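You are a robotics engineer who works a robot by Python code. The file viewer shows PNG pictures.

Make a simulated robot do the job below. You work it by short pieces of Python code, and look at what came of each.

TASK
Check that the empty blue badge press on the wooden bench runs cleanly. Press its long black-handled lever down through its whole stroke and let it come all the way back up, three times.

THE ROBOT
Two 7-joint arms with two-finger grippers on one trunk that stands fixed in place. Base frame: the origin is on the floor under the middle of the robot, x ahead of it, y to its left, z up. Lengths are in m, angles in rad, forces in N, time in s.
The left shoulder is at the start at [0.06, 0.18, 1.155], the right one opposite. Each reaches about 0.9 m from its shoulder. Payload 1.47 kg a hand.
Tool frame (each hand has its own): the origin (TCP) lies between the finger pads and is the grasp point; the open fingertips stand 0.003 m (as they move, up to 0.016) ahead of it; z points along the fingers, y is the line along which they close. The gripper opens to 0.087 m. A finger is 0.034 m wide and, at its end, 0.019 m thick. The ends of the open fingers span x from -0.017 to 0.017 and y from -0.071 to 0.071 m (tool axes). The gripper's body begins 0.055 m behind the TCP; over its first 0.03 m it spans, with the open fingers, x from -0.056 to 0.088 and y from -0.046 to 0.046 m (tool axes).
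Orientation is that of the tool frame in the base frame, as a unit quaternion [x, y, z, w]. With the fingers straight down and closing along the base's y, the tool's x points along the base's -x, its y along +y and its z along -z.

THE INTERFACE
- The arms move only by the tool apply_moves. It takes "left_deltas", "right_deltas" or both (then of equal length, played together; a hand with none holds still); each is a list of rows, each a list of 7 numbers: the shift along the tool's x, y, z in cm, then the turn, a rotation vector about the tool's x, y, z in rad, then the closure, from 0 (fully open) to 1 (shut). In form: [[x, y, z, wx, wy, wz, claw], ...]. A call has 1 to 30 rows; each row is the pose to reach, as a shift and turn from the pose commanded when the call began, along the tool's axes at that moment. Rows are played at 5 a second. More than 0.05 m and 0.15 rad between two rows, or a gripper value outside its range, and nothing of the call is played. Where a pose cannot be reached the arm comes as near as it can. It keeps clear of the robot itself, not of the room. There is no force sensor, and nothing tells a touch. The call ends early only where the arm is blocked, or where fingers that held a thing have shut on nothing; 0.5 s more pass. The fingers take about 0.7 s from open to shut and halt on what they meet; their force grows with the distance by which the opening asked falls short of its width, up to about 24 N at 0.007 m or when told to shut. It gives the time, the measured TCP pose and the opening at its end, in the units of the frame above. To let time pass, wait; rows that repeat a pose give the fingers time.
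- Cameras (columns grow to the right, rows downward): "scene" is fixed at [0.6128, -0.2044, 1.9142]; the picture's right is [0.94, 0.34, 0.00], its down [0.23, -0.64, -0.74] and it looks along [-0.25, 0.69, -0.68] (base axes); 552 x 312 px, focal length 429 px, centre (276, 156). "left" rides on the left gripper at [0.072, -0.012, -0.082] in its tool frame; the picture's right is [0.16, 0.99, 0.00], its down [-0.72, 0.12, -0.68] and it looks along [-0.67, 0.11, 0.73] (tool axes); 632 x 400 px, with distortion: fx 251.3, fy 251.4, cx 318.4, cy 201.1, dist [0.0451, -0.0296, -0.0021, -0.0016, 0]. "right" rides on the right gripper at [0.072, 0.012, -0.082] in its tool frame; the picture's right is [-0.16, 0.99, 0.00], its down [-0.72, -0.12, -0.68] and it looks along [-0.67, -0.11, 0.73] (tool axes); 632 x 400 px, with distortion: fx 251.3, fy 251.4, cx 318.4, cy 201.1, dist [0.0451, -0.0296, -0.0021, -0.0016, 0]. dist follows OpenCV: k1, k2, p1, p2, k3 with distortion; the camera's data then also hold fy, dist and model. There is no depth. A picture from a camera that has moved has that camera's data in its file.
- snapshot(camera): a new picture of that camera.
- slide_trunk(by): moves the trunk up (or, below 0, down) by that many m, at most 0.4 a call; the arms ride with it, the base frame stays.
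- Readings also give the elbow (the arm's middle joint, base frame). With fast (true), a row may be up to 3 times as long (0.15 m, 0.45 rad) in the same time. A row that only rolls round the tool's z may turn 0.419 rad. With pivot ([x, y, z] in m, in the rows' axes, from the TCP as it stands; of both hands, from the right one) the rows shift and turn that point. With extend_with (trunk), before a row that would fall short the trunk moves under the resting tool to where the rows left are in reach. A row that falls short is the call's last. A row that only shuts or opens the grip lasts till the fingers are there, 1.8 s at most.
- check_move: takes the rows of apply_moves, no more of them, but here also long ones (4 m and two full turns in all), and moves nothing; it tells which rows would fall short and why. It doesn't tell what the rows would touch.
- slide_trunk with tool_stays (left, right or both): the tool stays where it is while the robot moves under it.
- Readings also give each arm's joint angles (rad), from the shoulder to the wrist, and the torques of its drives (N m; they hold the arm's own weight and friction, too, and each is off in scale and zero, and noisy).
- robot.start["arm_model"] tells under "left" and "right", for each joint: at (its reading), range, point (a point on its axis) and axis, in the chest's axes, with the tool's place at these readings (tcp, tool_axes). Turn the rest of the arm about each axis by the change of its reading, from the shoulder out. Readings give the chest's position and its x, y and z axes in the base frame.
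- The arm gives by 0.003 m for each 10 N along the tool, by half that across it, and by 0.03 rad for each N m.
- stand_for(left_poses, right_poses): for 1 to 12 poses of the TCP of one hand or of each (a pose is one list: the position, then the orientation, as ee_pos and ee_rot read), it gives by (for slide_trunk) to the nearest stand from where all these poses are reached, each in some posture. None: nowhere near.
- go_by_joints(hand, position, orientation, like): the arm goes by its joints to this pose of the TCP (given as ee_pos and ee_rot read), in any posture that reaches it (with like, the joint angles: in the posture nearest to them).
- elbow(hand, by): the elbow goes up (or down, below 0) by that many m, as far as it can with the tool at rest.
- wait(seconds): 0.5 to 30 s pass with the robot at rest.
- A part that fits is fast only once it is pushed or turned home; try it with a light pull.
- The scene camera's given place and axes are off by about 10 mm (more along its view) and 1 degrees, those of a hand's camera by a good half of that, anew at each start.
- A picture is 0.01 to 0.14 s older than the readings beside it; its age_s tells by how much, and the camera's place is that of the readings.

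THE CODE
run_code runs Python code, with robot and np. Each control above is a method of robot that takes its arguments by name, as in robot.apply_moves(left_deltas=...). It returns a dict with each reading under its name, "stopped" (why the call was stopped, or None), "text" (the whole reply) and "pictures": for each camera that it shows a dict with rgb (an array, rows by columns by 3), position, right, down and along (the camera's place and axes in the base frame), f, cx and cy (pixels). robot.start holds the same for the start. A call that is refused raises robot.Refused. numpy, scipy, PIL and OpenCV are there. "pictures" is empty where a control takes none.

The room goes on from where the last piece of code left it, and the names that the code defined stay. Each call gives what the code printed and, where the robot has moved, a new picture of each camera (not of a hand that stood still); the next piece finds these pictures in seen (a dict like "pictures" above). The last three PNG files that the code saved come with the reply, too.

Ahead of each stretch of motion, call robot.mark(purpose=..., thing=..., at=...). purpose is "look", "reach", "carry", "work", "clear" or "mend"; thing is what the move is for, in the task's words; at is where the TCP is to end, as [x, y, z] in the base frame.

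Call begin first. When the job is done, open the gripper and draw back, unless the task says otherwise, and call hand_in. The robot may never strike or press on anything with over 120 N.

Request:
begin()

```text
The code runs in /workdir/runs/start0.
time: 0.0
left_ee_pos: [0.3288, 0.3864, 1.4831]
left_ee_rot: [0.0, 1.0, 0.0, 0.0]
left_gripper_width: 0.0867
left_joint angles: [0.613, -0.14, 0.435, 1.199, -0.314, 1.986, -0.319]
left_joint torques: [-1.95, -9.3, 2.09, -6.61, 0.01, -0.01, -0.05]
left_elbow: [0.0562, 0.2831, 1.506]
right_ee_pos: [0.3213, 0.0221, 1.4674]
right_ee_rot: [-0.001, 1.0, 0.0, 0.0]
right_gripper_width: 0.0869
right_joint angles: [-0.848, 0.215, 0.126, 1.299, -0.234, 1.915, 0.929]
right_joint torques: [-3.09, -8.11, 1.68, -7.56, 0.02, -0.02, -0.02]
right_elbow: [0.1333, -0.2146, 1.511]
trunk travel left (down, up): [-0.154, 0.076]
chest position: [0.0295, -0.0, 1.1541]
chest axes: [[1.0, 0.0002, 0.0], [-0.0002, 1.0, 0.0], [0.0, 0.0, 1.0]]
at 0 s; pictures: scene, right, left
```

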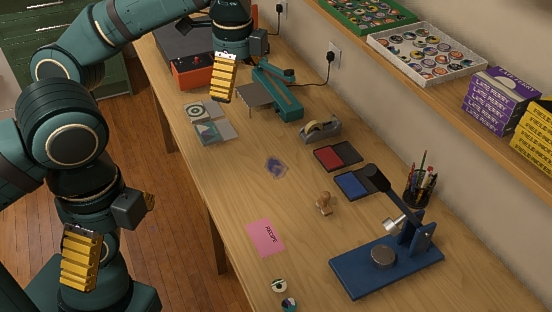

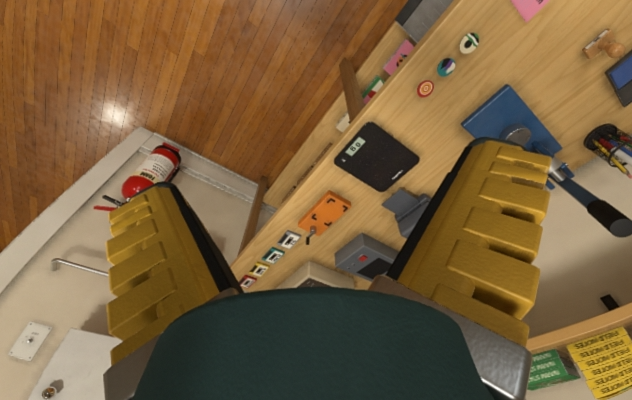

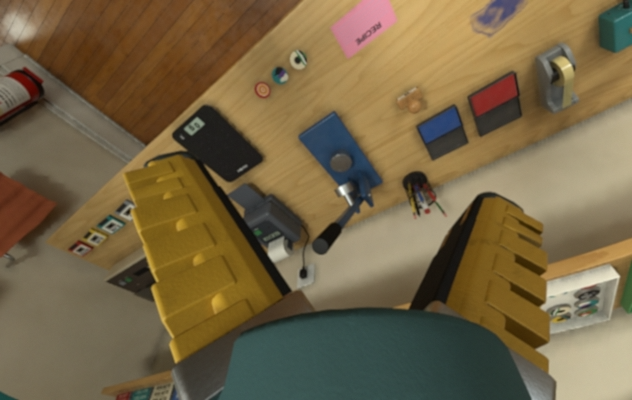

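```python
from PIL import Image
import cv2
S=robot.start
print(S.keys())
for k,p in S['pictures'].items():
    print(k,{a:(b if a!='rgb' else b.shape) for a,b in p.items()})
print(S['arm_model'])
def crop(p,box,s,name):
    im=Image.fromarray(p['rgb']).crop(box)
    im=im.resize((im.width*s,im.height*s),Image.BICUBIC); im.save(name)
P0=S['pictures']
crop(P0['scene'],(310,140,470,312),6,'a.png')
crop(P0['left'],(280,100,400,270),6,'b.png')
crop(P0['right'],(450,70,632,250),5,'c.png')
```

```text
dict_keys(['stopped', 'text', 'time', 'left_ee_pos', 'left_ee_rot', 'left_gripper_width', 'left_joint angles', 'left_joint torques', 'left_elbow', 'right_ee_pos', 'right_ee_rot', 'right_gripper_width', 'right_joint angles', 'right_joint torques', 'right_elbow', 'trunk travel left (down, up)', 'chest position', 'chest axes', 'pictures', 'arm_model'])
scene {'position': array([ 0.6128, -0.2044,  1.9142]), 'right': array([0.9388, 0.3443, 0.    ]), 'down': array([ 0.2329, -0.635 , -0.7365]), 'along': array([-0.2536,  0.6915, -0.6764]), 'f': 428.6, 'cx': 276.0, 'cy': 156.0, 'age_s': 0.076, 'rgb': (312, 552, 3)}
right {'position': array([0.2477, 0.0346, 1.549 ]), 'right': array([0.1577, 0.9875, 0.0014]), 'down': array([ 0.7228, -0.1164,  0.6812]), 'along': array([ 0.6729, -0.1064, -0.7321]), 'f': 251.3, 'cx': 318.4, 'cy': 201.1, 'fy': 251.4, 'dist': array([ 0.0451, -0.0296, -0.0021, -0.0016,  0.    ]), 'model': 'radial', 'age_s': 0.098, 'rgb': (400, 632, 3)}
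left {'position': array([0.259 , 0.3732, 1.5644]), 'right': array([-1.588e-01,  9.873e-01, -9.000e-04]), 'down': array([0.7226, 0.1169, 0.6813]), 'along': array([ 0.6728,  0.1076, -0.732 ]), 'f': 251.3, 'cx': 318.4, 'cy': 201.1, 'fy': 251.4, 'dist': array([ 0.0451, -0.0296, -0.0021, -0.0016,  0.    ]), 'model': 'radial', 'age_s': 0.108, 'rgb': (400, 632, 3)}
{'left': {'at': [0.61279, -0.1391, 0.43529, 1.19834, -0.31329, 1.98636, -0.31852], 'range': [[-2.25147, 2.25147], [-1.46608, 2.05949], [-2.56563, 2.56563], [0.03491, 2.56563], [-2.86234, 2.86234], [-2.00713, 2.00713], [-3.00197, 3.00197]], 'point': [[0.03, 0.1229, -0.1556], [0.03, 0.1797, 0.0], [0.0176, 0.2086, 0.1046], [0.0254, 0.2837, 0.3508], [0.1015, 0.321, 0.4269], [0.3, 0.3865, 0.5191], [0.3, 0.3865, 0.4491]], 'axis': [[0.0, 0.3429, 0.9394], [-0.5752, 0.7684, -0.2805], [0.1134, -0.2647, -0.9577], [-0.18, 0.9424, -0.2818], [-0.8689, -0.2866, -0.4036], [-0.3133, 0.9496, 0.0002], [0.0001, -0.0001, 1.0]], 'slides': [False, False, False, False, False, False, False], 'tcp': [0.3, 0.3865, 0.3267], 'tool_axes': [[-1.0, -0.0001, 0.0001], [-0.0001, 1.0, 0.0001], [-0.0001, 0.0001, -1.0]]}, 'right': {'at': [-0.84893, 0.21502, 0.12566, 1.29852, -0.23387, 1.91515, 0.92782], 'range': [[-2.25147, 2.25147], [-1.46608, 2.05949], [-2.56563, 2.56563], [0.03491, 2.56563], [-2.86234, 2.86234], [-2.00713, 2.00713], [-3.00197, 3.00197]], 'point': [[0.03, -0.1229, -0.1556], [0.03, -0.1797, 0.0], [0.0454, -0.1998, 0.1062], [0.1018, -0.2156, 0.357], [0.1621, -0.1496, 0.4277], [0.291, 0.0225, 0.5048], [0.291, 0.0225, 0.4348]], 'axis': [[0.0, 0.3429, -0.9394], [-0.7506, 0.6207, 0.2266], [0.141, -0.1845, 0.9727], [-0.8256, 0.5203, 0.2184], [0.5642, 0.7535, 0.3377], [-0.8005, 0.5993, 0.0002], [-0.0002, 0.0001, -1.0]], 'slides': [False, False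, False, False, False, False, False], 'tcp': [0.291, 0.0225, 0.3124], 'tool_axes': [[-1.0, -0.0002, 0.0002], [-0.0002, 1.0, 0.0001], [-0.0002, 0.0001, -1.0]]}}
at 0 s; pictures: a.png, b.png, c.png
```

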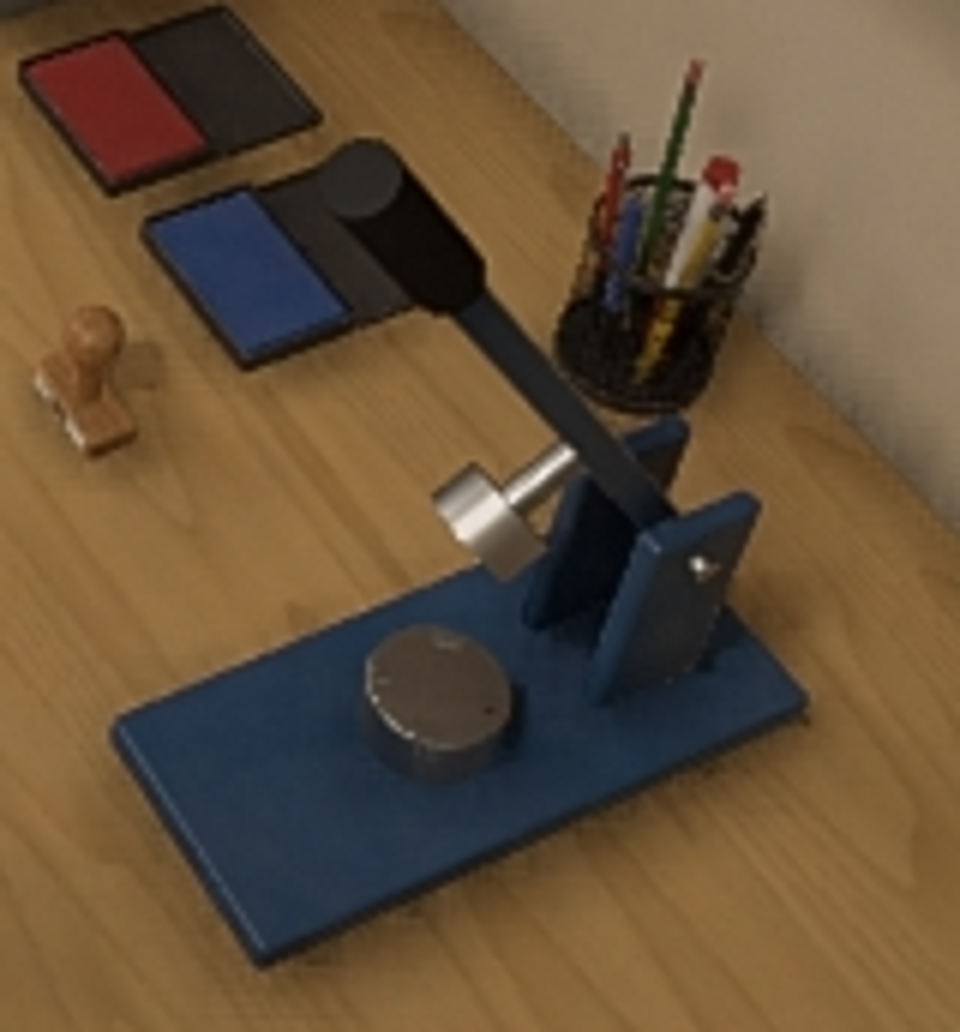

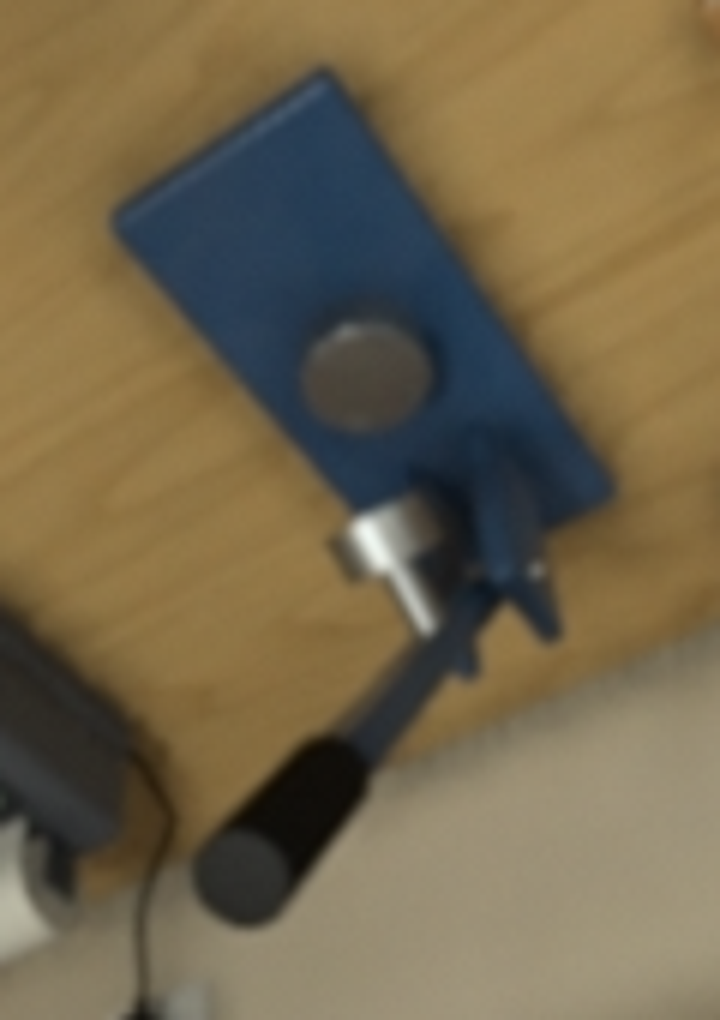

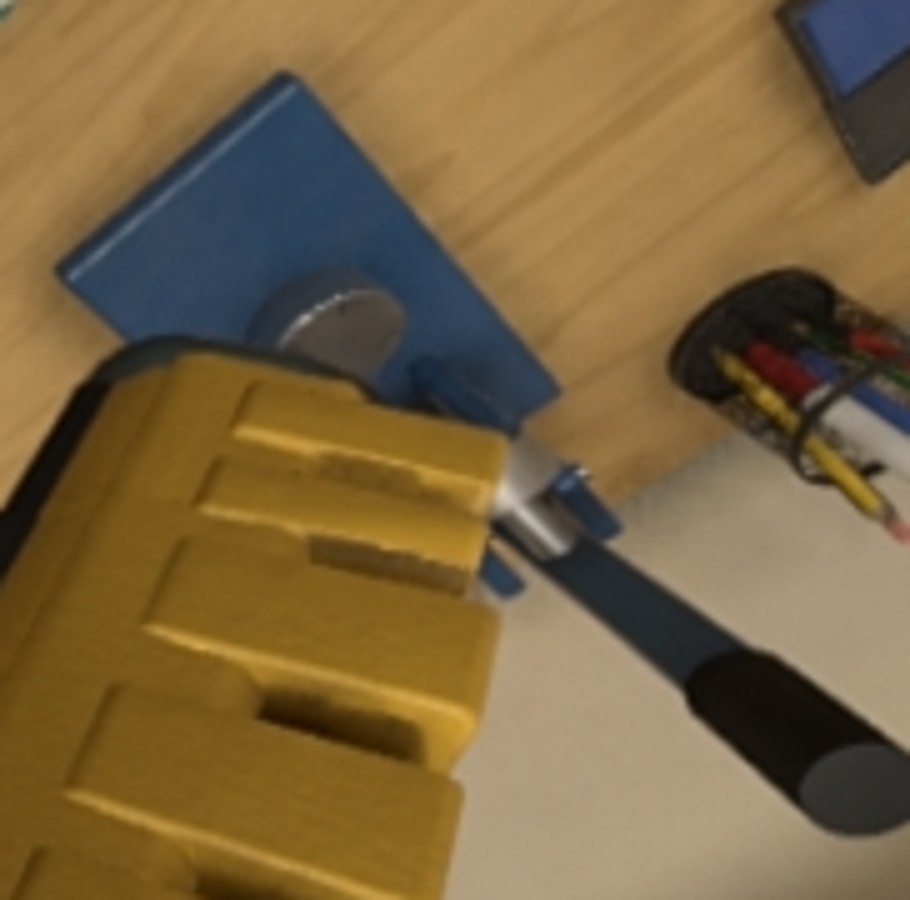

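```python
from scipy.spatial.transform import Rotation as Rot
from scipy.optimize import least_squares
def Kof(p): return np.array([[p['f'],0,p['cx']],[0,p.get('fy',p['f']),p['cy']],[0,0,1.]])
def Rof(p):
    M=np.array([p['right'],p['down'],p['along']]).T
    u,s,v=np.linalg.svd(M); return u@v
def ray(p,uv):
    n=cv2.undistortPoints(np.array([[uv]],float),Kof(p),np.array(p.get('dist',np.zeros(5)),float))[0,0]
    d=Rof(p)@np.array([n[0],n[1],1]); return np.array(p['position']),d/np.linalg.norm(d)
def proj(p,X,dc=None):
    X=np.atleast_2d(X).astype(float); R=Rof(p); o=np.array(p['position'])
    if dc is not None:
        o=o+R@dc[:3]; R=R@Rot.from_rotvec(dc[3:]).as_matrix()
    c=(X-o)@R
    uv,_=cv2.projectPoints(c,np.zeros(3),np.zeros(3),Kof(p),np.array(p.get('dist',np.zeros(5)),float))
    return uv[:,0]
def tri(obs):
    A=np.zeros((3,3));b=np.zeros(3)
    for p,uv in obs:
        o,d=ray(p,uv);M=np.eye(3)-np.outer(d,d);A+=M;b+=M@o
    X=np.linalg.solve(A,b)
    return X,[np.round(proj(p,X)[0]-uv,1) for p,uv in obs]
sc=lambda u,v:(P0['scene'],np.array([310+u/6-.5,140+v/6-.5]))
le=lambda u,v:(P0['left'],np.array([280+u/6-.5,100+v/6-.5]))
ri=lambda u,v:(P0['right'],np.array([450+u/5-.5,70+v/5-.5]))
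pts={'FL':[sc(114,726),le(325,78),ri(289,80)],'FR':[sc(260,954),le(117,222),ri(64,274)],'BL':[le(613,487),ri(560,392)],
'hend':[sc(360,180),le(242,876),ri(858,790)],'die':[sc(438,686),le(367,377),ri(342,337)],'pinL':[le(537,570),ri(580,474)],
'stemtop':[sc(572,455),le(430,630),ri(560,548)]}
for k,o in pts.items():
    X,r=tri(o);print(k,X.round(4),r)
crop(P0['scene'],(170,90,450,312),4,'a.png')
crop(P0['left'],(230,0,632,250),3,'b.png')
crop(P0['right'],(380,0,632,250),4,'c.png')
```

```text
FL [0.5236 0.4508 0.9325] [array([0.8, 3.1]), array([-1.6, -1.3]), array([ 6.3, -0.8])]
FR [0.6084 0.3695 0.9282] [array([1. , 2.7]), array([-1.8, -0.9]), array([ 4.8, -0.9])]
BL [0.734  0.6583 0.9169] [array([-0.1,  0.6]), array([ 0. , -0.8])]
hend [0.5811 0.4248 1.3179] [array([1.1, 2.8]), array([-1.4, -0.2]), array([ 7.3, -0.1])]
die [0.6512 0.4988 0.9625] [array([-0.1,  2.9]), array([-0.5, -0.5]), array([4.4, 0.4])]
pinL [0.7136 0.5949 1.0159] [array([ 0. , -0.1]), array([-0. ,  0.1])]
stemtop [0.6781 0.5219 1.106 ] [array([0.5, 2.6]), array([-0.8, -0.3]), array([5., 0.])]
at 0 s; pictures: a.png, b.png, c.png
```

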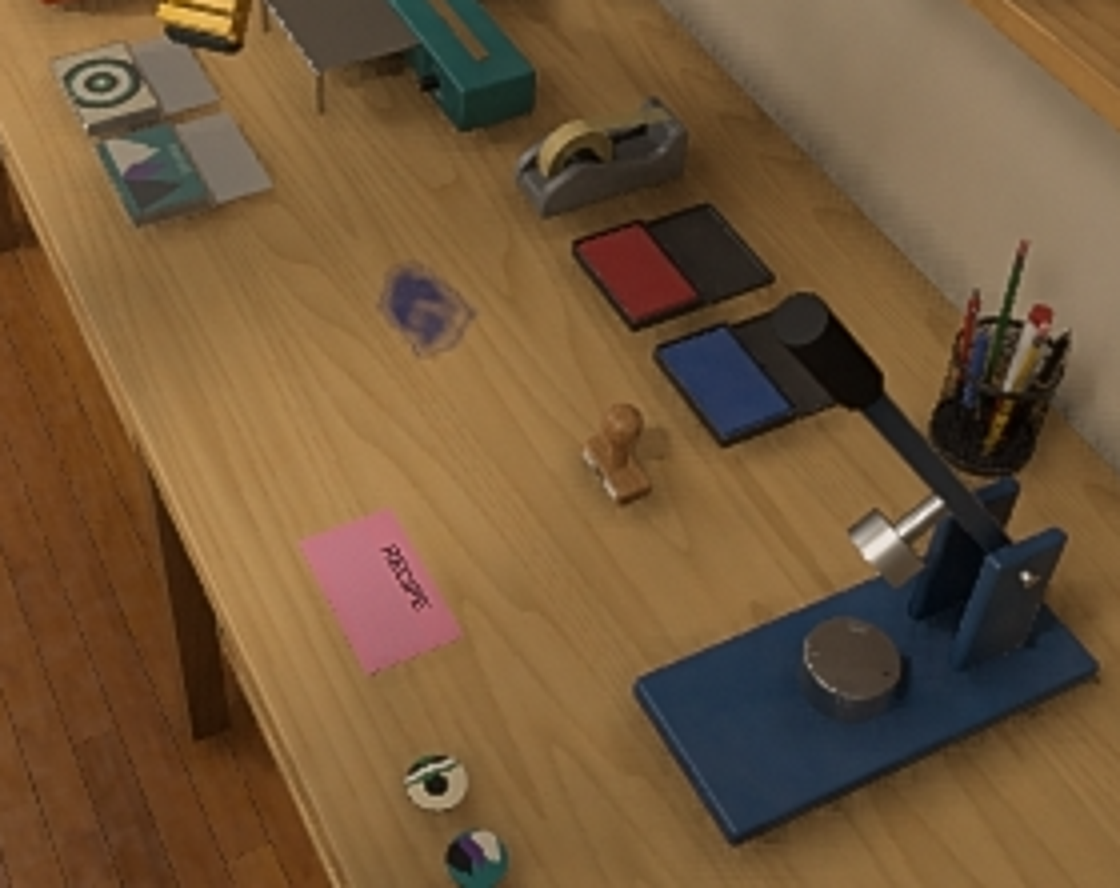

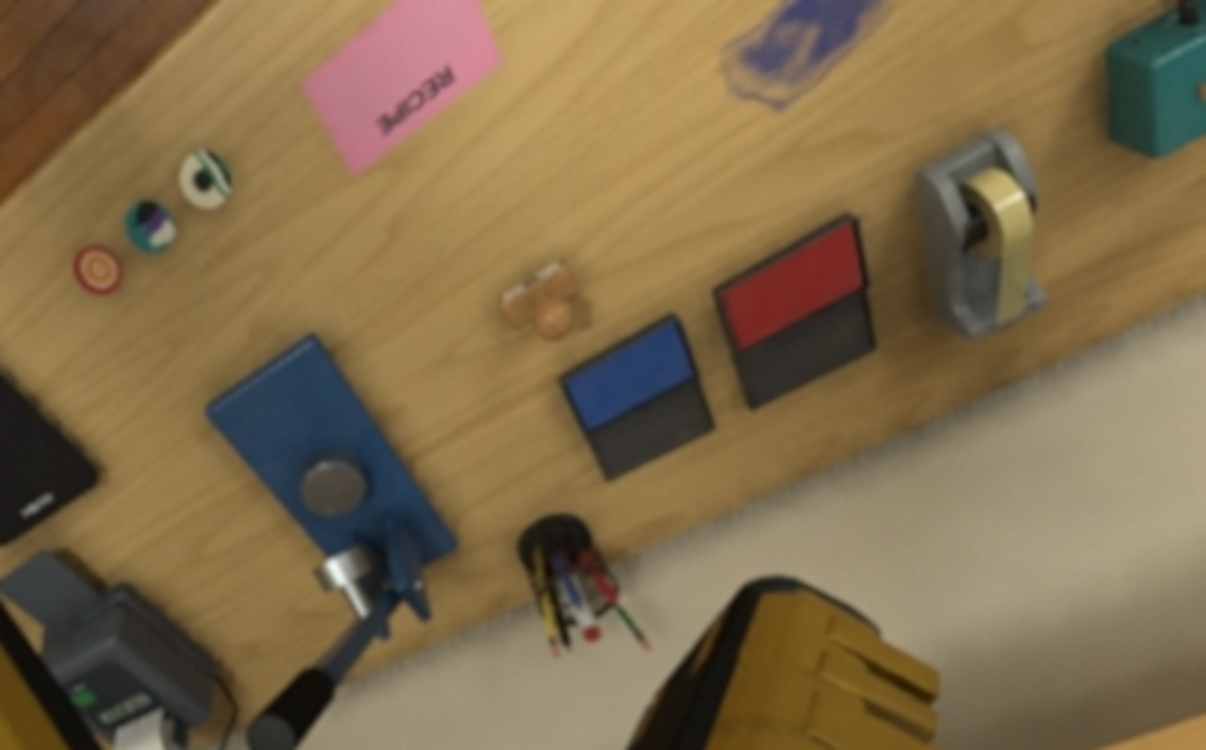

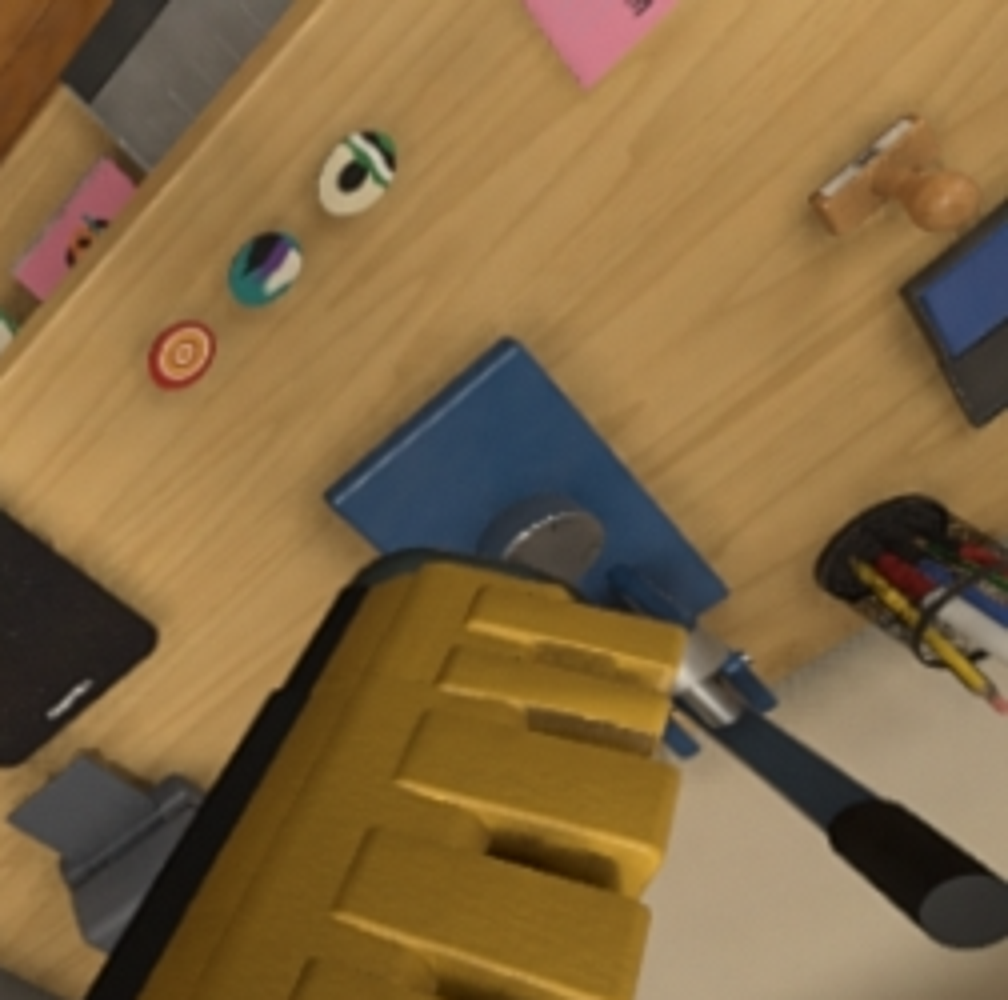

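```python
sc2=lambda u,v:(P0['scene'],np.array([170+u/4-.5,90+v/4-.5]))
le2=lambda u,v:(P0['left'],np.array([230+u/3-.5,v/3-.5]))
ri2=lambda u,v:(P0['right'],np.array([380+u/4-.5,v/4-.5]))
for k in P0: P0[k]['name']=k
free={'b1':[sc2(436,783),le2(205,180),ri2(357,173)],'b2':[sc2(477,859),le2(151,227),ri2(265,269)],'b3':[le2(98,270),ri2(182,355)],
'c1':[sc2(461,636),le2(355,176),ri2(588,89)],'c2':[sc2(371,675),le2(302,84)],'c3':[sc2(389,508),le2(503,64)],
'knob':[sc2(622,423),le2(553,320),ri2(944,201)],'pad1':[sc2(724,441),le2(560,379),ri2(903,290)],'pad2':[sc2(655,351),le2(676,314)],
'pad3':[sc2(636,326),le2(714,291)],'pad4':[sc2(573,243),le2(853,213)],'pad5':[sc2(775,279),le2(752,409)],'pad6':[sc2(710,204),le2(876,347)],'pad7':[le2(609,480),ri2(977,427)],
'pencil':[sc2(1024,243),le2(647,647),ri2(1001,706)],'scale':[le2(100,473),ri2(158,637)]}
def W(m,u,v,z):
    a=np.array([np.cos(m[2]),np.sin(m[2]),0]);b=np.array([-a[1],a[0],0])
    return np.array([m[0],m[1],0])+u*a+v*b+np.array([0,0,z])
# m: px,py,psi,zp, ufront,uback,halfw,z0, udie,zdie, wpin, uh,zh, ztable
def modelpts(m):
    return [(W(m,m[4],m[6],m[7]),pts['FL']),(W(m,m[4],-m[6],m[7]),pts['FR']),(W(m,m[5],m[6],m[7]),pts['BL']),(W(m,m[5],-m[6],m[7]),[sc(806,697)]),
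      (W(m,m[8],0,m[9]),pts['die']),(W(m,0,m[10],m[3]),pts['pinL']),(W(m,0,-m[10],m[3]),[sc(706,569)]),(W(m,m[11],0,m[12]),pts['hend'])]
m0=np.array([.73,.57,.78,1.03,-.24,.05,.06,.93,-.1,.96,.04,-.2,1.32,.915])
fk=list(free); f0=np.concatenate([tri(free[k])[0] for k in fk])
cams=['scene','left','right']
def res(x):
    m=x[:14];dc=dict(zip(cams,x[14:32].reshape(3,6)));F=x[32:].reshape(-1,3);r=[]
    for X,o in modelpts(m)+[(F[i],free[k]) for i,k in enumerate(fk)]:
        for p,uv in o: r+=list((proj(p,X,dc[p['name']])[0]-uv)/0.5)
    for i,k in enumerate(fk):
        if k[0]=='c': r.append((F[i,2]-m[13])/0.001)
        if k[0]=='b': r.append((F[i,2]-m[13]-.004)/0.003)
    r+=list(dc['scene']/np.array([.006,.006,.012,.011,.011,.011]))
    for c in cams[1:]: r+=list(dc[c]/np.array([.004,.004,.006,.007,.007,.007]))
    return np.array(r)
sol=least_squares(res,np.concatenate([m0,np.zeros(18),f0]),loss='soft_l1',f_scale=2)
m=sol.x[:14];print(m.round(4));print(sol.x[14:32].reshape(3,6).round(4));print(sol.fun.round(1))
cov=np.linalg.inv(sol.jac.T@sol.jac);print(np.sqrt(np.diag(cov))[:14].round(4))
print('lever len',np.hypot(m[11],m[12]-m[3]),'angle',np.degrees(np.arctan2(m[12]-m[3],-m[11])),'hend',W(m,m[11],0,m[12]))
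DC=dict(zip(cams,sol.x[14:32].reshape(3,6)))
def onplane(o,m=None,v=0,dc=None):
    m=globals()['m'] if m is None else m
    p,uv=o;dc=DC[p['name']] if dc is None else dc
    R=Rof(p);c,d=ray(p,uv);c=c+R@dc[:3];d=R@Rot.from_rotvec(dc[3:]).as_matrix()@R.T@d
    a=np.array([np.cos(m[2]),np.sin(m[2]),0]);b=np.array([-a[1],a[0],0]);pv=W(m,0,v,m[3])
    X=c+d*((pv-c)@b)/(d@b); return np.array([(X-pv)@a,X[2]-m[3]])
th0=np.arctan2(m[12]-m[3],-m[11])
for n,o in dict(stemtop=sc(572,455),stembot=sc(510,501),dieA=sc(433,497),dieB=sc(503,582),dieC=sc(474,463),dieD=sc(545,548),hbot=sc(447,275),barbot=sc(655,520),bartop=sc(470,305)).items():
    q=onplane(o);print(n,q.round(4),'along',round(-q[0]*np.cos(th0)+q[1]*np.sin(th0),4),'perp',round(q[0]*np.sin(th0)+q[1]*np.cos(th0),4))
```

```text
[ 0.7454  0.5785  0.787   1.0026 -0.2293  0.069   0.0617  0.8941 -0.1011
  0.9287  0.0331 -0.2126  1.3047  0.8757]
[[ 0.0051 -0.0057 -0.0033 -0.0254  0.0099  0.0033]
 [-0.002  -0.0033 -0.0023 -0.0032  0.0016  0.0007]
 [ 0.0006  0.0003  0.0025  0.004  -0.0033  0.0009]]
[ -0.1   0.2   0.2  -0.8   1.    0.3   0.3  -0.2  -0.7  -0.4   0.2   0.2
   1.2   1.7  -2.8  -0.4  -0.3  -0.2  -0.3   0.    0.    0.2  -2.7   3.3
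   1.8  -0.7  -0.3  -0.4  -0.4  -1.7   0.3  -0.6  -0.2  -0.6  -0.1   0.2
  -0.1   0.2   0.2  -0.1   0.    0.1   0.    0.5  -0.2   0.2   0.5  -0.2
  -0.    0.3  -0.1  -0.3   0.8  -0.2  -0.3  -0.4  -0.   -0.2  -1.3  -0.1
   0.1   0.8   1.   -0.3  -0.3  -0.6  -0.3   0.    0.4  -0.8  -0.1   0.9
  -0.3   1.    0.3  -0.5   0.5   0.8  -0.2   0.2   0.1   0.2  -0.5   0.5
   0.3   0.5  -0.6   0.7   0.4   0.5   0.4  -0.6  -0.4  -0.5   0.3  -0.5
  -0.3  -0.4   0.   -0.2   0.    0.2   1.5   1.2  -3.7   1.3  64.1 -17.
  -0.2   1.2  -0.1  -1.2   0.2   0.    0.    0.   -0.2   0.    0.9  -0.9
  -0.3  -2.3   0.9   0.3  -0.5  -0.8  -0.4  -0.5   0.2   0.1   0.2   0.1
   0.4   0.6  -0.5   0.1]
[0.0087 0.0081 0.0056 0.0106 0.0045 0.0033 0.0011 0.0118 0.0034 0.0114
 0.0012 0.0058 0.0054 0.0118]
lever len 0.36942404403933 angle 54.87544588518157 hend [0.59536821 0.42798662 1.30474775]
stemtop [-0.0649  0.0731] along 0.0971 perp -0.011
stembot [-0.0926  0.0575] along 0.1003 perp -0.0426
dieA [-0.1372  0.0854] along 0.1488 perp -0.0631
dieB [-0.0808 -0.0067] along 0.0411 perp -0.07
dieC [-0.12   0.098] along 0.1492 perp -0.0418
dieD [-0.0618  0.0069] along 0.0412 perp -0.0466
hbot [-0.1619  0.23  ] along 0.2813 perp -0.0001
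barbot [ 0.0028 -0.0102] along -0.0099 perp -0.0036
bartop [-0.1464  0.2062] along 0.2529 perp -0.0011
at 0 s; pictures: none, as the robot has not moved
```

```python
free['pencil']=free['pencil'][:2]
sol=least_squares(res,sol.x,loss='soft_l1',f_scale=2)
m=sol.x[:14];DC=dict(zip(cams,sol.x[14:32].reshape(3,6)));print(m.round(4));print(sol.x[14:32].reshape(3,6).round(4))
print('hend',W(m,m[11],0,m[12]))
def cray(o):
    p,uv=o;dc=DC[p['name']];R=Rof(p);c,d=ray(p,np.array(uv,float));return c+R@dc[:3],R@Rot.from_rotvec(dc[3:]).as_matrix()@R.T@d
def plane(o1,o2):
    c,d1=cray(o1);_,d2=cray(o2);n=np.cross(d1,d2);return c,n/np.linalg.norm(n)
c,n=plane((P0['scene'],(318,5)),(P0['scene'],(550,202)))
for uv in [(546,266),(630,241)]:
    o,d=cray((P0['left'],uv));X=o+d*((c-o)@n)/(d@n);print('shelf edge',X.round(3),'u',(X[:2]-m[:2])@[np.cos(m[2]),np.sin(m[2])])
def Rtool(phi,psi=None):
    psi=m[2] if psi is None else psi
    a=np.array([np.cos(psi),np.sin(psi),0]);b=np.array([-a[1],a[0],0]);z=np.cos(phi)*a-np.sin(phi)*np.array([0,0,1.])
    return Rot.from_matrix(np.array([np.cross(b,z),b,z]).T)
cmd=[np.array(S['left_ee_pos']),Rot.from_quat(S['left_ee_rot'])]
def rows(poses,base=None):
    p0,R0=cmd if base is None else base
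    return [list(map(float,list(R0.inv().apply(p-p0)*100)+list((R0.inv()*R).as_rotvec())+[g])) for p,R,g in poses]
for ph in (70,75,80,85,90):
    R=Rtool(np.radians(ph))
    ps=[(W(m,-.30,0,1.40),Rtool(np.radians(70)),.84),(W(m,-.19,0,1.36),Rtool(np.radians(min(ph,75))),.84),(W(m,-.15,0,1.295),R,.84),(W(m,-.26,0,1.19),R,.84),(W(m,-.32,0,1.03),Rtool(np.radians(90)),.84)]
    print(ph,robot.check_move(left_deltas=rows(ps))['text'])
crop(P0['scene'],(40,170,170,312),7,'a.png')
crop(P0['scene'],(185,0,295,120),8,'b.png')
```

```text
[ 0.7484  0.581   0.7885  0.9987 -0.2318  0.0681  0.0617  0.8916 -0.1031
  0.9265  0.032  -0.2155  1.304   0.8733]
[[ 0.0059 -0.0043 -0.0066 -0.0248  0.0089  0.    ]
 [-0.0027 -0.0041 -0.0026 -0.0047  0.0035 -0.0006]
 [ 0.0018  0.0004  0.0014  0.0051 -0.0074  0.0027]]
hend [0.59651935 0.42819251 1.30399482]
shelf edge [0.557 0.804 1.33 ] u 0.023361073150013605
shelf edge [0.477 0.883 1.332] u 0.022888245016322688
70 every row is in reach
75 every row is in reach
80 every row is in reach
85 left hand would fall short: row 3 (row 3: the arm is stretched; short by 0.029 m and 0.07 rad; another posture of the arm reaches the last pose; with extend_with the robot looks for a place from which the rows are in reach)
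90 left hand would fall short: row 3 (row 3: the arm is stretched; short by 0.048 m and 0.175 rad; another posture of the arm reaches the last pose; with extend_with the robot looks for a place from which the rows are in reach)
at 0 s; pictures: scene, a.png, b.png
```

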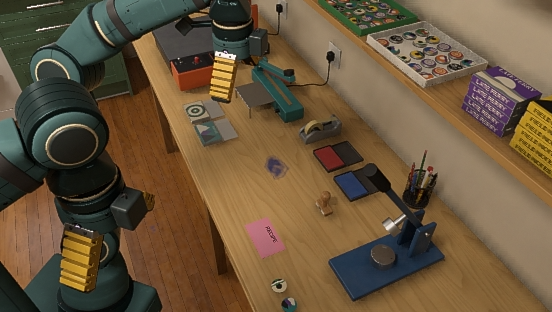

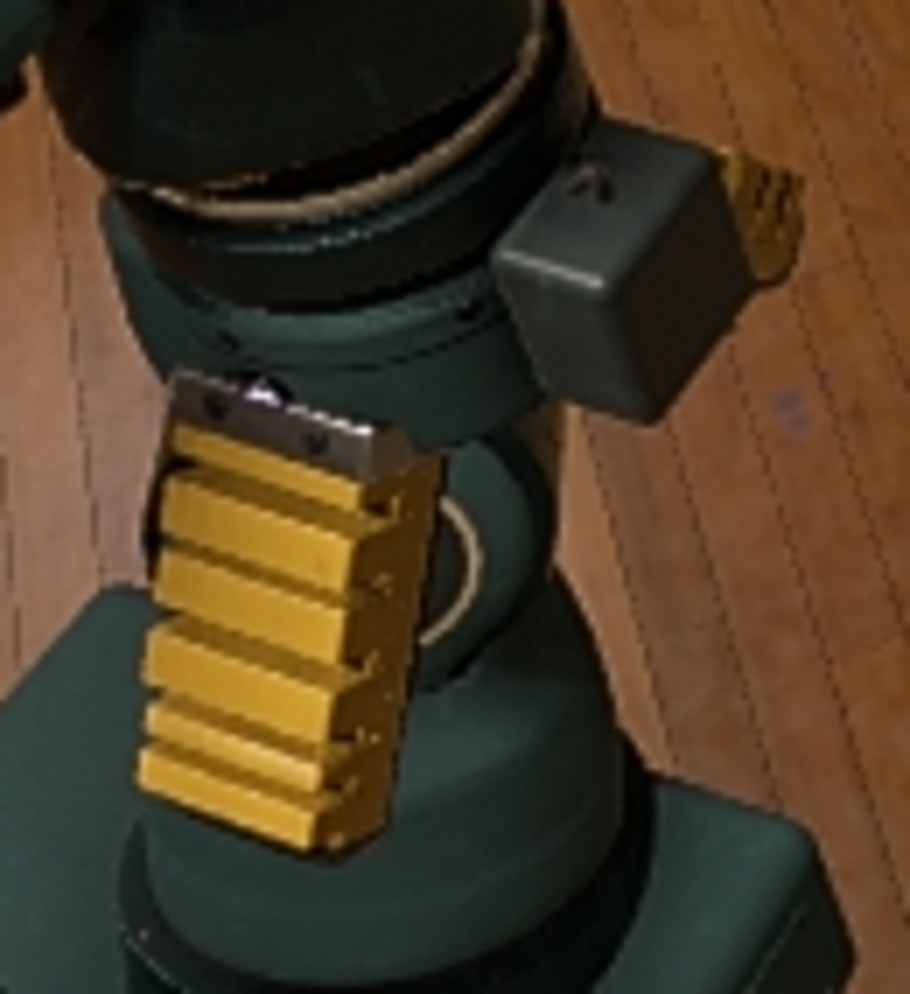

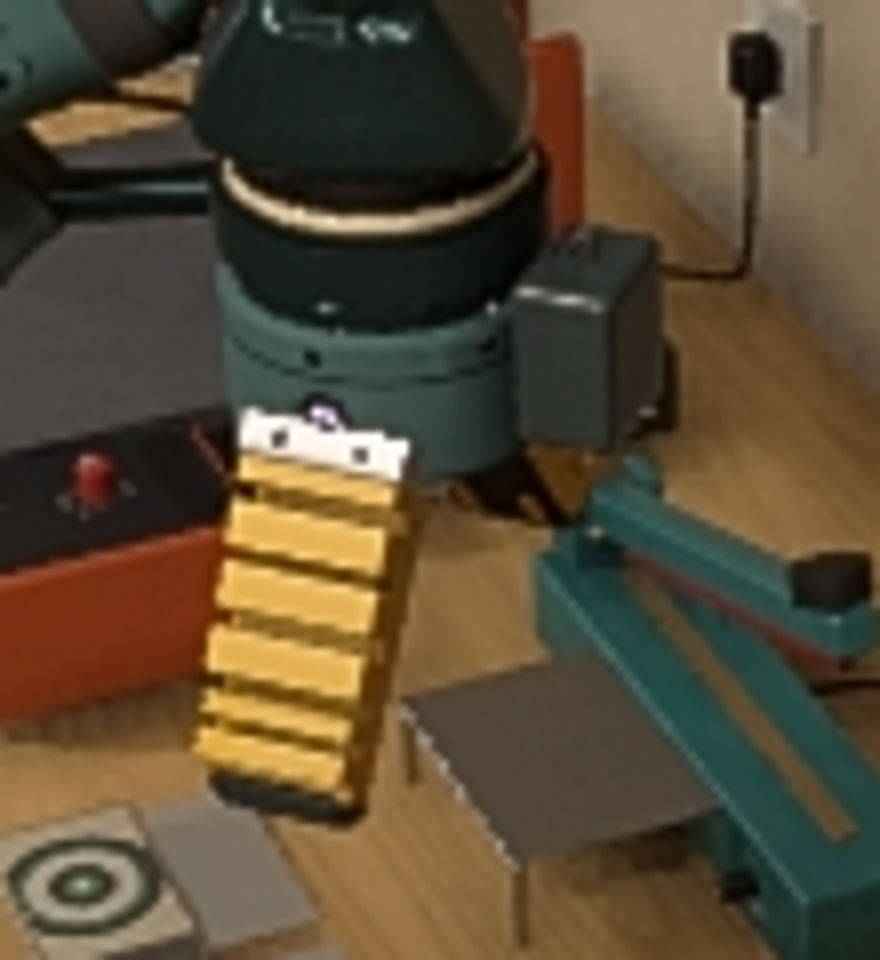

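```python
from scipy.spatial.transform import Slerp
LOG=[]
def play(poses):
    r=robot.apply_moves(left_deltas=rows(poses))
    cmd[0],cmd[1]=poses[-1][0],poses[-1][1]
    LOG.append((poses[-1],r))
    print('stopped',r['stopped'],'t',r['time'],'pos',r['left_ee_pos'],'err mm',((np.array(r['left_ee_pos'])-cmd[0])*1000).round(1),'rot err',(cmd[1].inv()*Rot.from_quat(r['left_ee_rot'])).as_rotvec().round(4))
    print('w',r['left_gripper_width'],'q',r['left_joint angles'],'tau',r['left_joint torques'],'elbow',r['left_elbow'],'chest',r['chest position'])
    return r
def ease(n): 
    t=np.arange(1,n+1)/n; return (1-np.cos(np.pi*t))/2
G=0.85
RT=Rtool(np.radians(75))
tgt=W(m,-.275,0,1.385)
sl=Slerp([0,1],Rot.concatenate([cmd[1],RT]))
ps=[(cmd[0]+(tgt-cmd[0])*s,sl(min(s,1)),G*s) for s in ease(11)]
print(robot.check_move(left_deltas=rows(ps))['text'])
robot.mark(purpose='reach',thing='black-handled lever of the badge press',at=list(map(float,tgt)))
r=play(ps)
P1={k:robot.snapshot(camera=k)['pictures'][k] for k in cams}
for k in P1:P1[k]['name']=k
crop(P1['left'],(200,20,460,300),4,'a.png')
```

```text
every row is in reach
stopped None t 2.6 pos [0.5558, 0.385, 1.3842] err mm [ 1.3 -1.  -0.8] rot err [0.0004 0.0055 0.002 ]
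w 0.015 q [0.365, 0.323, 0.496, 1.047, -0.695, 1.627, 0.745] tau [-5.27, -15.96, 3.57, -7.16, -0.24, -0.18, -0.05] elbow [0.2052, 0.3272, 1.4584] chest [0.0294, -0.0, 1.1541]
at 3 s; pictures: scene, left, a.png
```

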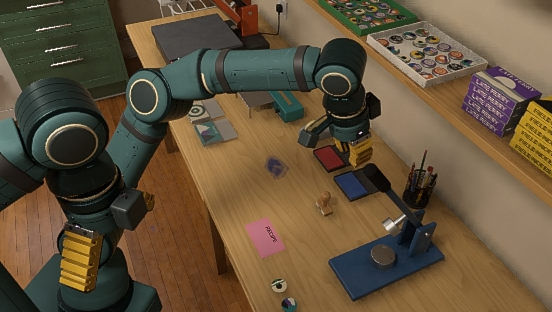

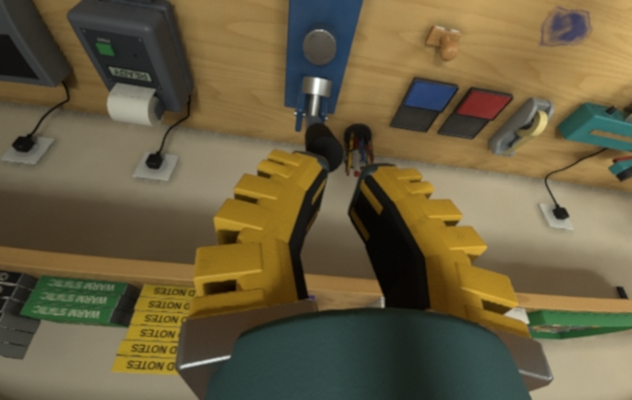

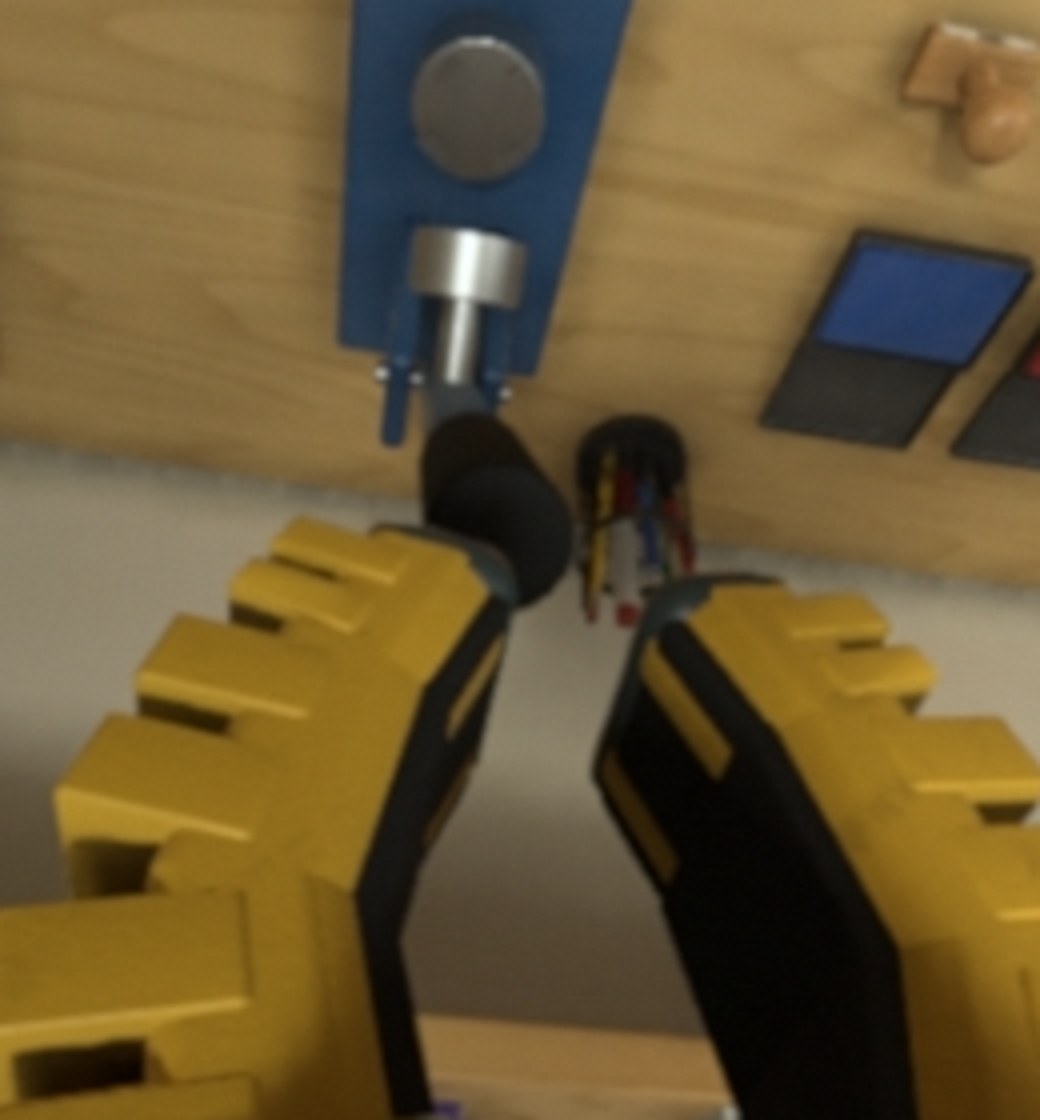

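```python
l3=lambda u,v:(P1['left'],np.array([200+u/4-.5,20+v/4-.5]))
pts['hend'].append(l3(501,538)); pts['die'].append(l3(478,107)); pts['pinL'].append(l3(509,394)); pts['BL'].append(l3(537,376))
pts['BR']=[sc(806,697),l3(338,343)]; pts['pinR']=[sc(706,569),l3(377,373)]
free['knob'].append(l3(996,126)); free['pad1'].append(l3(856,230)); free['pad7'].append(l3(762,426)); free['pad2'].append(l3(1033,260))
def modelpts(m):
    return [(W(m,m[4],m[6],m[7]),pts['FL']),(W(m,m[4],-m[6],m[7]),pts['FR']),(W(m,m[5],m[6],m[7]),pts['BL']),(W(m,m[5],-m[6],m[7]),pts['BR']),
      (W(m,m[8],0,m[9]),pts['die']),(W(m,0,m[10],m[3]),pts['pinL']),(W(m,0,-m[10],m[3]),pts['pinR']),(W(m,m[11],0,m[12]),pts['hend'])]
sol=least_squares(res,sol.x,loss='soft_l1',f_scale=2)
m=sol.x[:14];DC=dict(zip(cams,sol.x[14:32].reshape(3,6)));print(m.round(4));print(sol.x[14:32].reshape(3,6).round(4));print(sol.fun.round(1))
cov=np.linalg.inv(sol.jac.T@sol.jac);print(np.sqrt(np.diag(cov))[:14].round(4))
H=W(m,m[11],0,m[12])
print('lever len',np.hypot(m[11],m[12]-m[3]),'angle',np.degrees(np.arctan2(m[12]-m[3],-m[11])),'hend',H)
print('handle dia',(H-P1['left']['position'])@P1['left']['along']*(142/4)/251.3)
from PIL import ImageDraw
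def over(p,box,s,name,lines,gain=1.0):
    im=Image.fromarray((255*(p['rgb']/255.)**(1/gain)).astype(np.uint8)).crop(box); im=im.resize((im.width*s,im.height*s),Image.BICUBIC); d=ImageDraw.Draw(im)
    for L in lines:
        uv=(proj(p,np.array(L),DC[p['name']])+.5-box[:2])*s
        d.line([tuple(x) for x in uv],fill=(255,0,0),width=1)
    im.save(name)
def fingers(r):
    p=np.array(r['left_ee_pos']);R=Rot.from_quat(r['left_ee_rot']);w=r['left_gripper_width']/2
    return [p+R.apply([[.017,s*w,.015],[.017,s*(w+.019),.015],[-.017,s*(w+.019),.015],[-.017,s*w,.015],[.017,s*w,.015]]) for s in(1,-1)]
over(P1['scene'],(320,110,440,250),8,'a.png',fingers(r),1.5)
over(P1['left'],(260,60,420,220),6,'b.png',fingers(r),1.6)
```

```text
[ 0.7396  0.5654  0.7826  1.0134 -0.224   0.0694  0.061   0.9063 -0.0984
  0.9398  0.0334 -0.208   1.3093  0.8878]
[[ 0.0006 -0.0038  0.0038 -0.0259  0.012   0.0037]
 [-0.0109 -0.004  -0.001  -0.006   0.0024  0.002 ]
 [ 0.0016  0.0013  0.0032  0.0039 -0.008   0.0046]]
[-0.2 -0.4  0.5 -0.8  1.6 -0.1  0.2 -0.1 -1.2 -0.3  0.3  0.5  0.9  1.9
 -1.6 -0.6 -2.2 -0.8  0.1  0.3  1.5  0.1 -0.6  0.3 -0.5  0.  -2.5  3.
  0.1  0.5  1.5 -1.   1.2 -1.1 -1.3 -0.2 -0.5 -0.7  0.8  0.1  0.2 -0.3
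 -0.1  0.1  0.   0.1 -0.3 -0.2 -0.1 -0.1  0.3 -0.2 -0.2  0.2 -0.   0.3
 -0.2  0.   0.4 -0.   0.   0.  -0.  -0.   0.9 -0.4 -0.2 -0.2 -0.3 -0.4
 -1.3 -0.1  0.1  0.8  0.9 -0.3 -0.3 -0.5  0.4  0.1  0.6 -0.   0.1  0.5
  0.1 -0.6  0.4  1.7 -0.3 -0.1  0.1  0.3  1.3  0.6 -0.4  0.9 -0.4 -0.3
  0.3  1.1 -0.5  0.5  0.3  0.5 -0.6  0.7  0.4  0.5  0.5 -0.7 -0.4 -0.6
  0.4 -0.6 -0.3 -0.4 -0.2  0.1  0.3 -0.4 -0.4 -0.   0.2 -0.4 -0.3 -0.4
 -0.2  1.  -0.1 -1.   0.2 -0.1  0.   0.1 -0.2  0.   0.1 -0.6  0.3 -2.4
  1.1  0.3 -2.7 -1.  -0.2 -0.9  0.3  0.3  0.4  0.3  0.5  0.6 -1.1  0.7]
[0.0024 0.0025 0.0042 0.0065 0.0027 0.0024 0.0006 0.0068 0.0025 0.007
 0.0007 0.0027 0.0041 0.0066]
lever len 0.3617611400541858 angle 54.897111409749066 hend [0.59205839 0.41870888 1.30931752]
handle dia 0.026969951993506658
at 3 s; pictures: a.png, b.png
```

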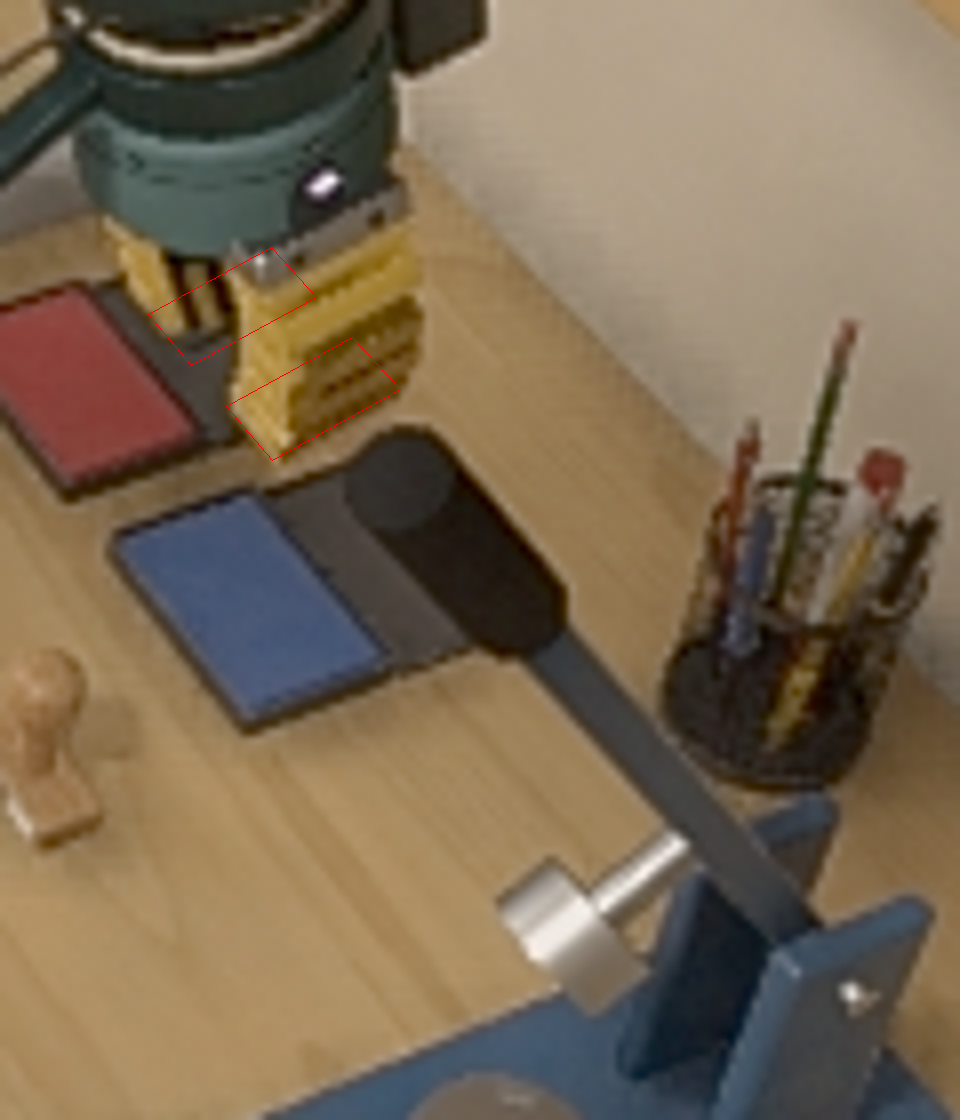

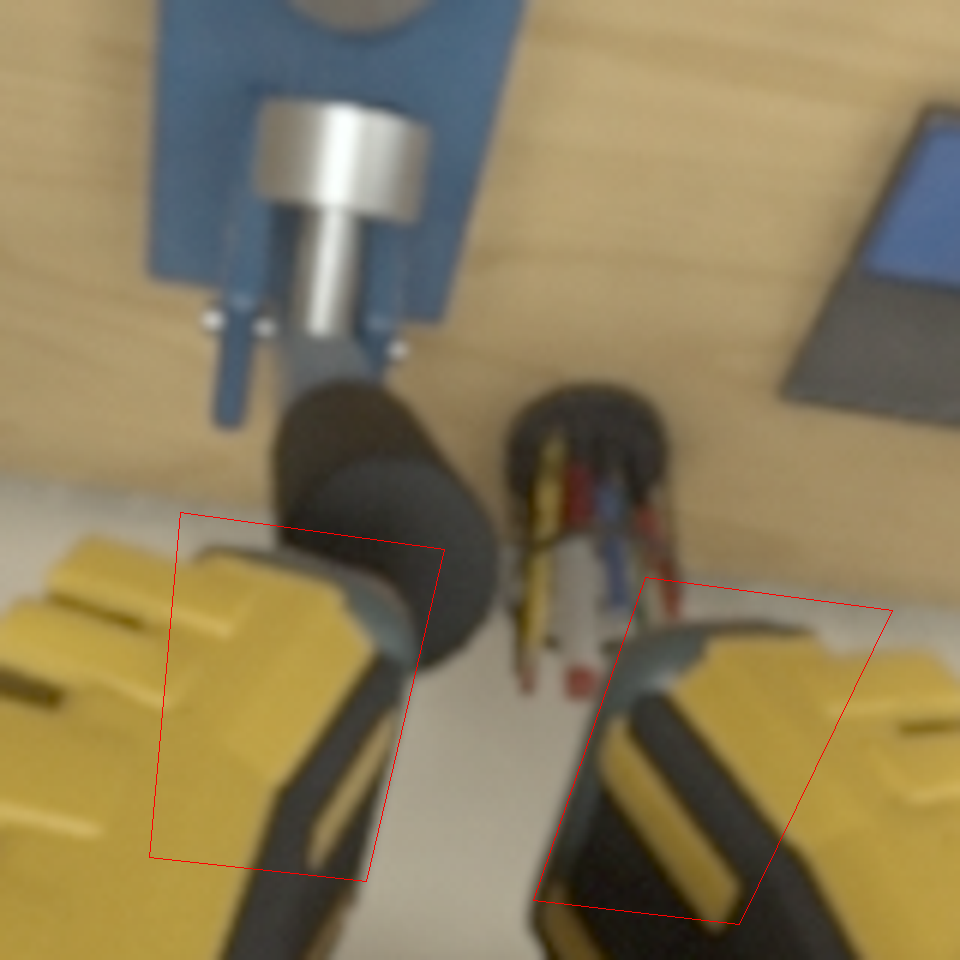

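```python
RT=Rtool(np.radians(75)); RR=0.325
def tcp(thd,r=None):
    r=RR if r is None else r; th=np.radians(thd)
    return W(m,-r*np.cos(th)+.019*np.sin(th),0,m[3]+r*np.sin(th)+.019*np.cos(th))-RT.apply([.012,0,.010])
TOP=56.5
A=cmd[0].copy();B=W(m,-.18,0,1.368);C=tcp(TOP)
sl=Slerp([0,1],Rot.concatenate([cmd[1],RT]))
ps=[((1-s)**2*A+2*s*(1-s)*B+s*s*C,sl(min(s,1)),min(1,G+.3*s)) for s in ease(8)]
t=robot.check_move(left_deltas=rows(ps+[(tcp(a),RT,1) for a in np.linspace(TOP,-6,16)]))['text'];print(t)
if 'every row' in t:
    robot.mark(purpose='reach',thing='black-handled lever of the badge press',at=list(map(float,C)))
    r=play(ps)
    def snap():
        P={k:robot.snapshot(camera=k)['pictures'][k] for k in cams}
        for k in P:P[k]['name']=k
        return P
    P2=snap()
    over(P2['scene'],(330,120,450,260),8,'a.png',fingers(r),1.5)
```

```text
every row is in reach
stopped None t 4.7 pos [0.6324, 0.4564, 1.3053] err mm [ 2.4 -0.  -2.3] rot err [ 0.0012  0.     -0.0041]
w 0.0001 q [0.419, 0.602, 0.496, 0.766, -0.791, 1.564, 0.616] tau [-6.97, -21.44, 3.33, -6.3, -0.11, -0.33, 0.01] elbow [0.2788, 0.3527, 1.3921] chest [0.0295, -0.0001, 1.1538]
at 5 s; pictures: scene, left, a.png
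```

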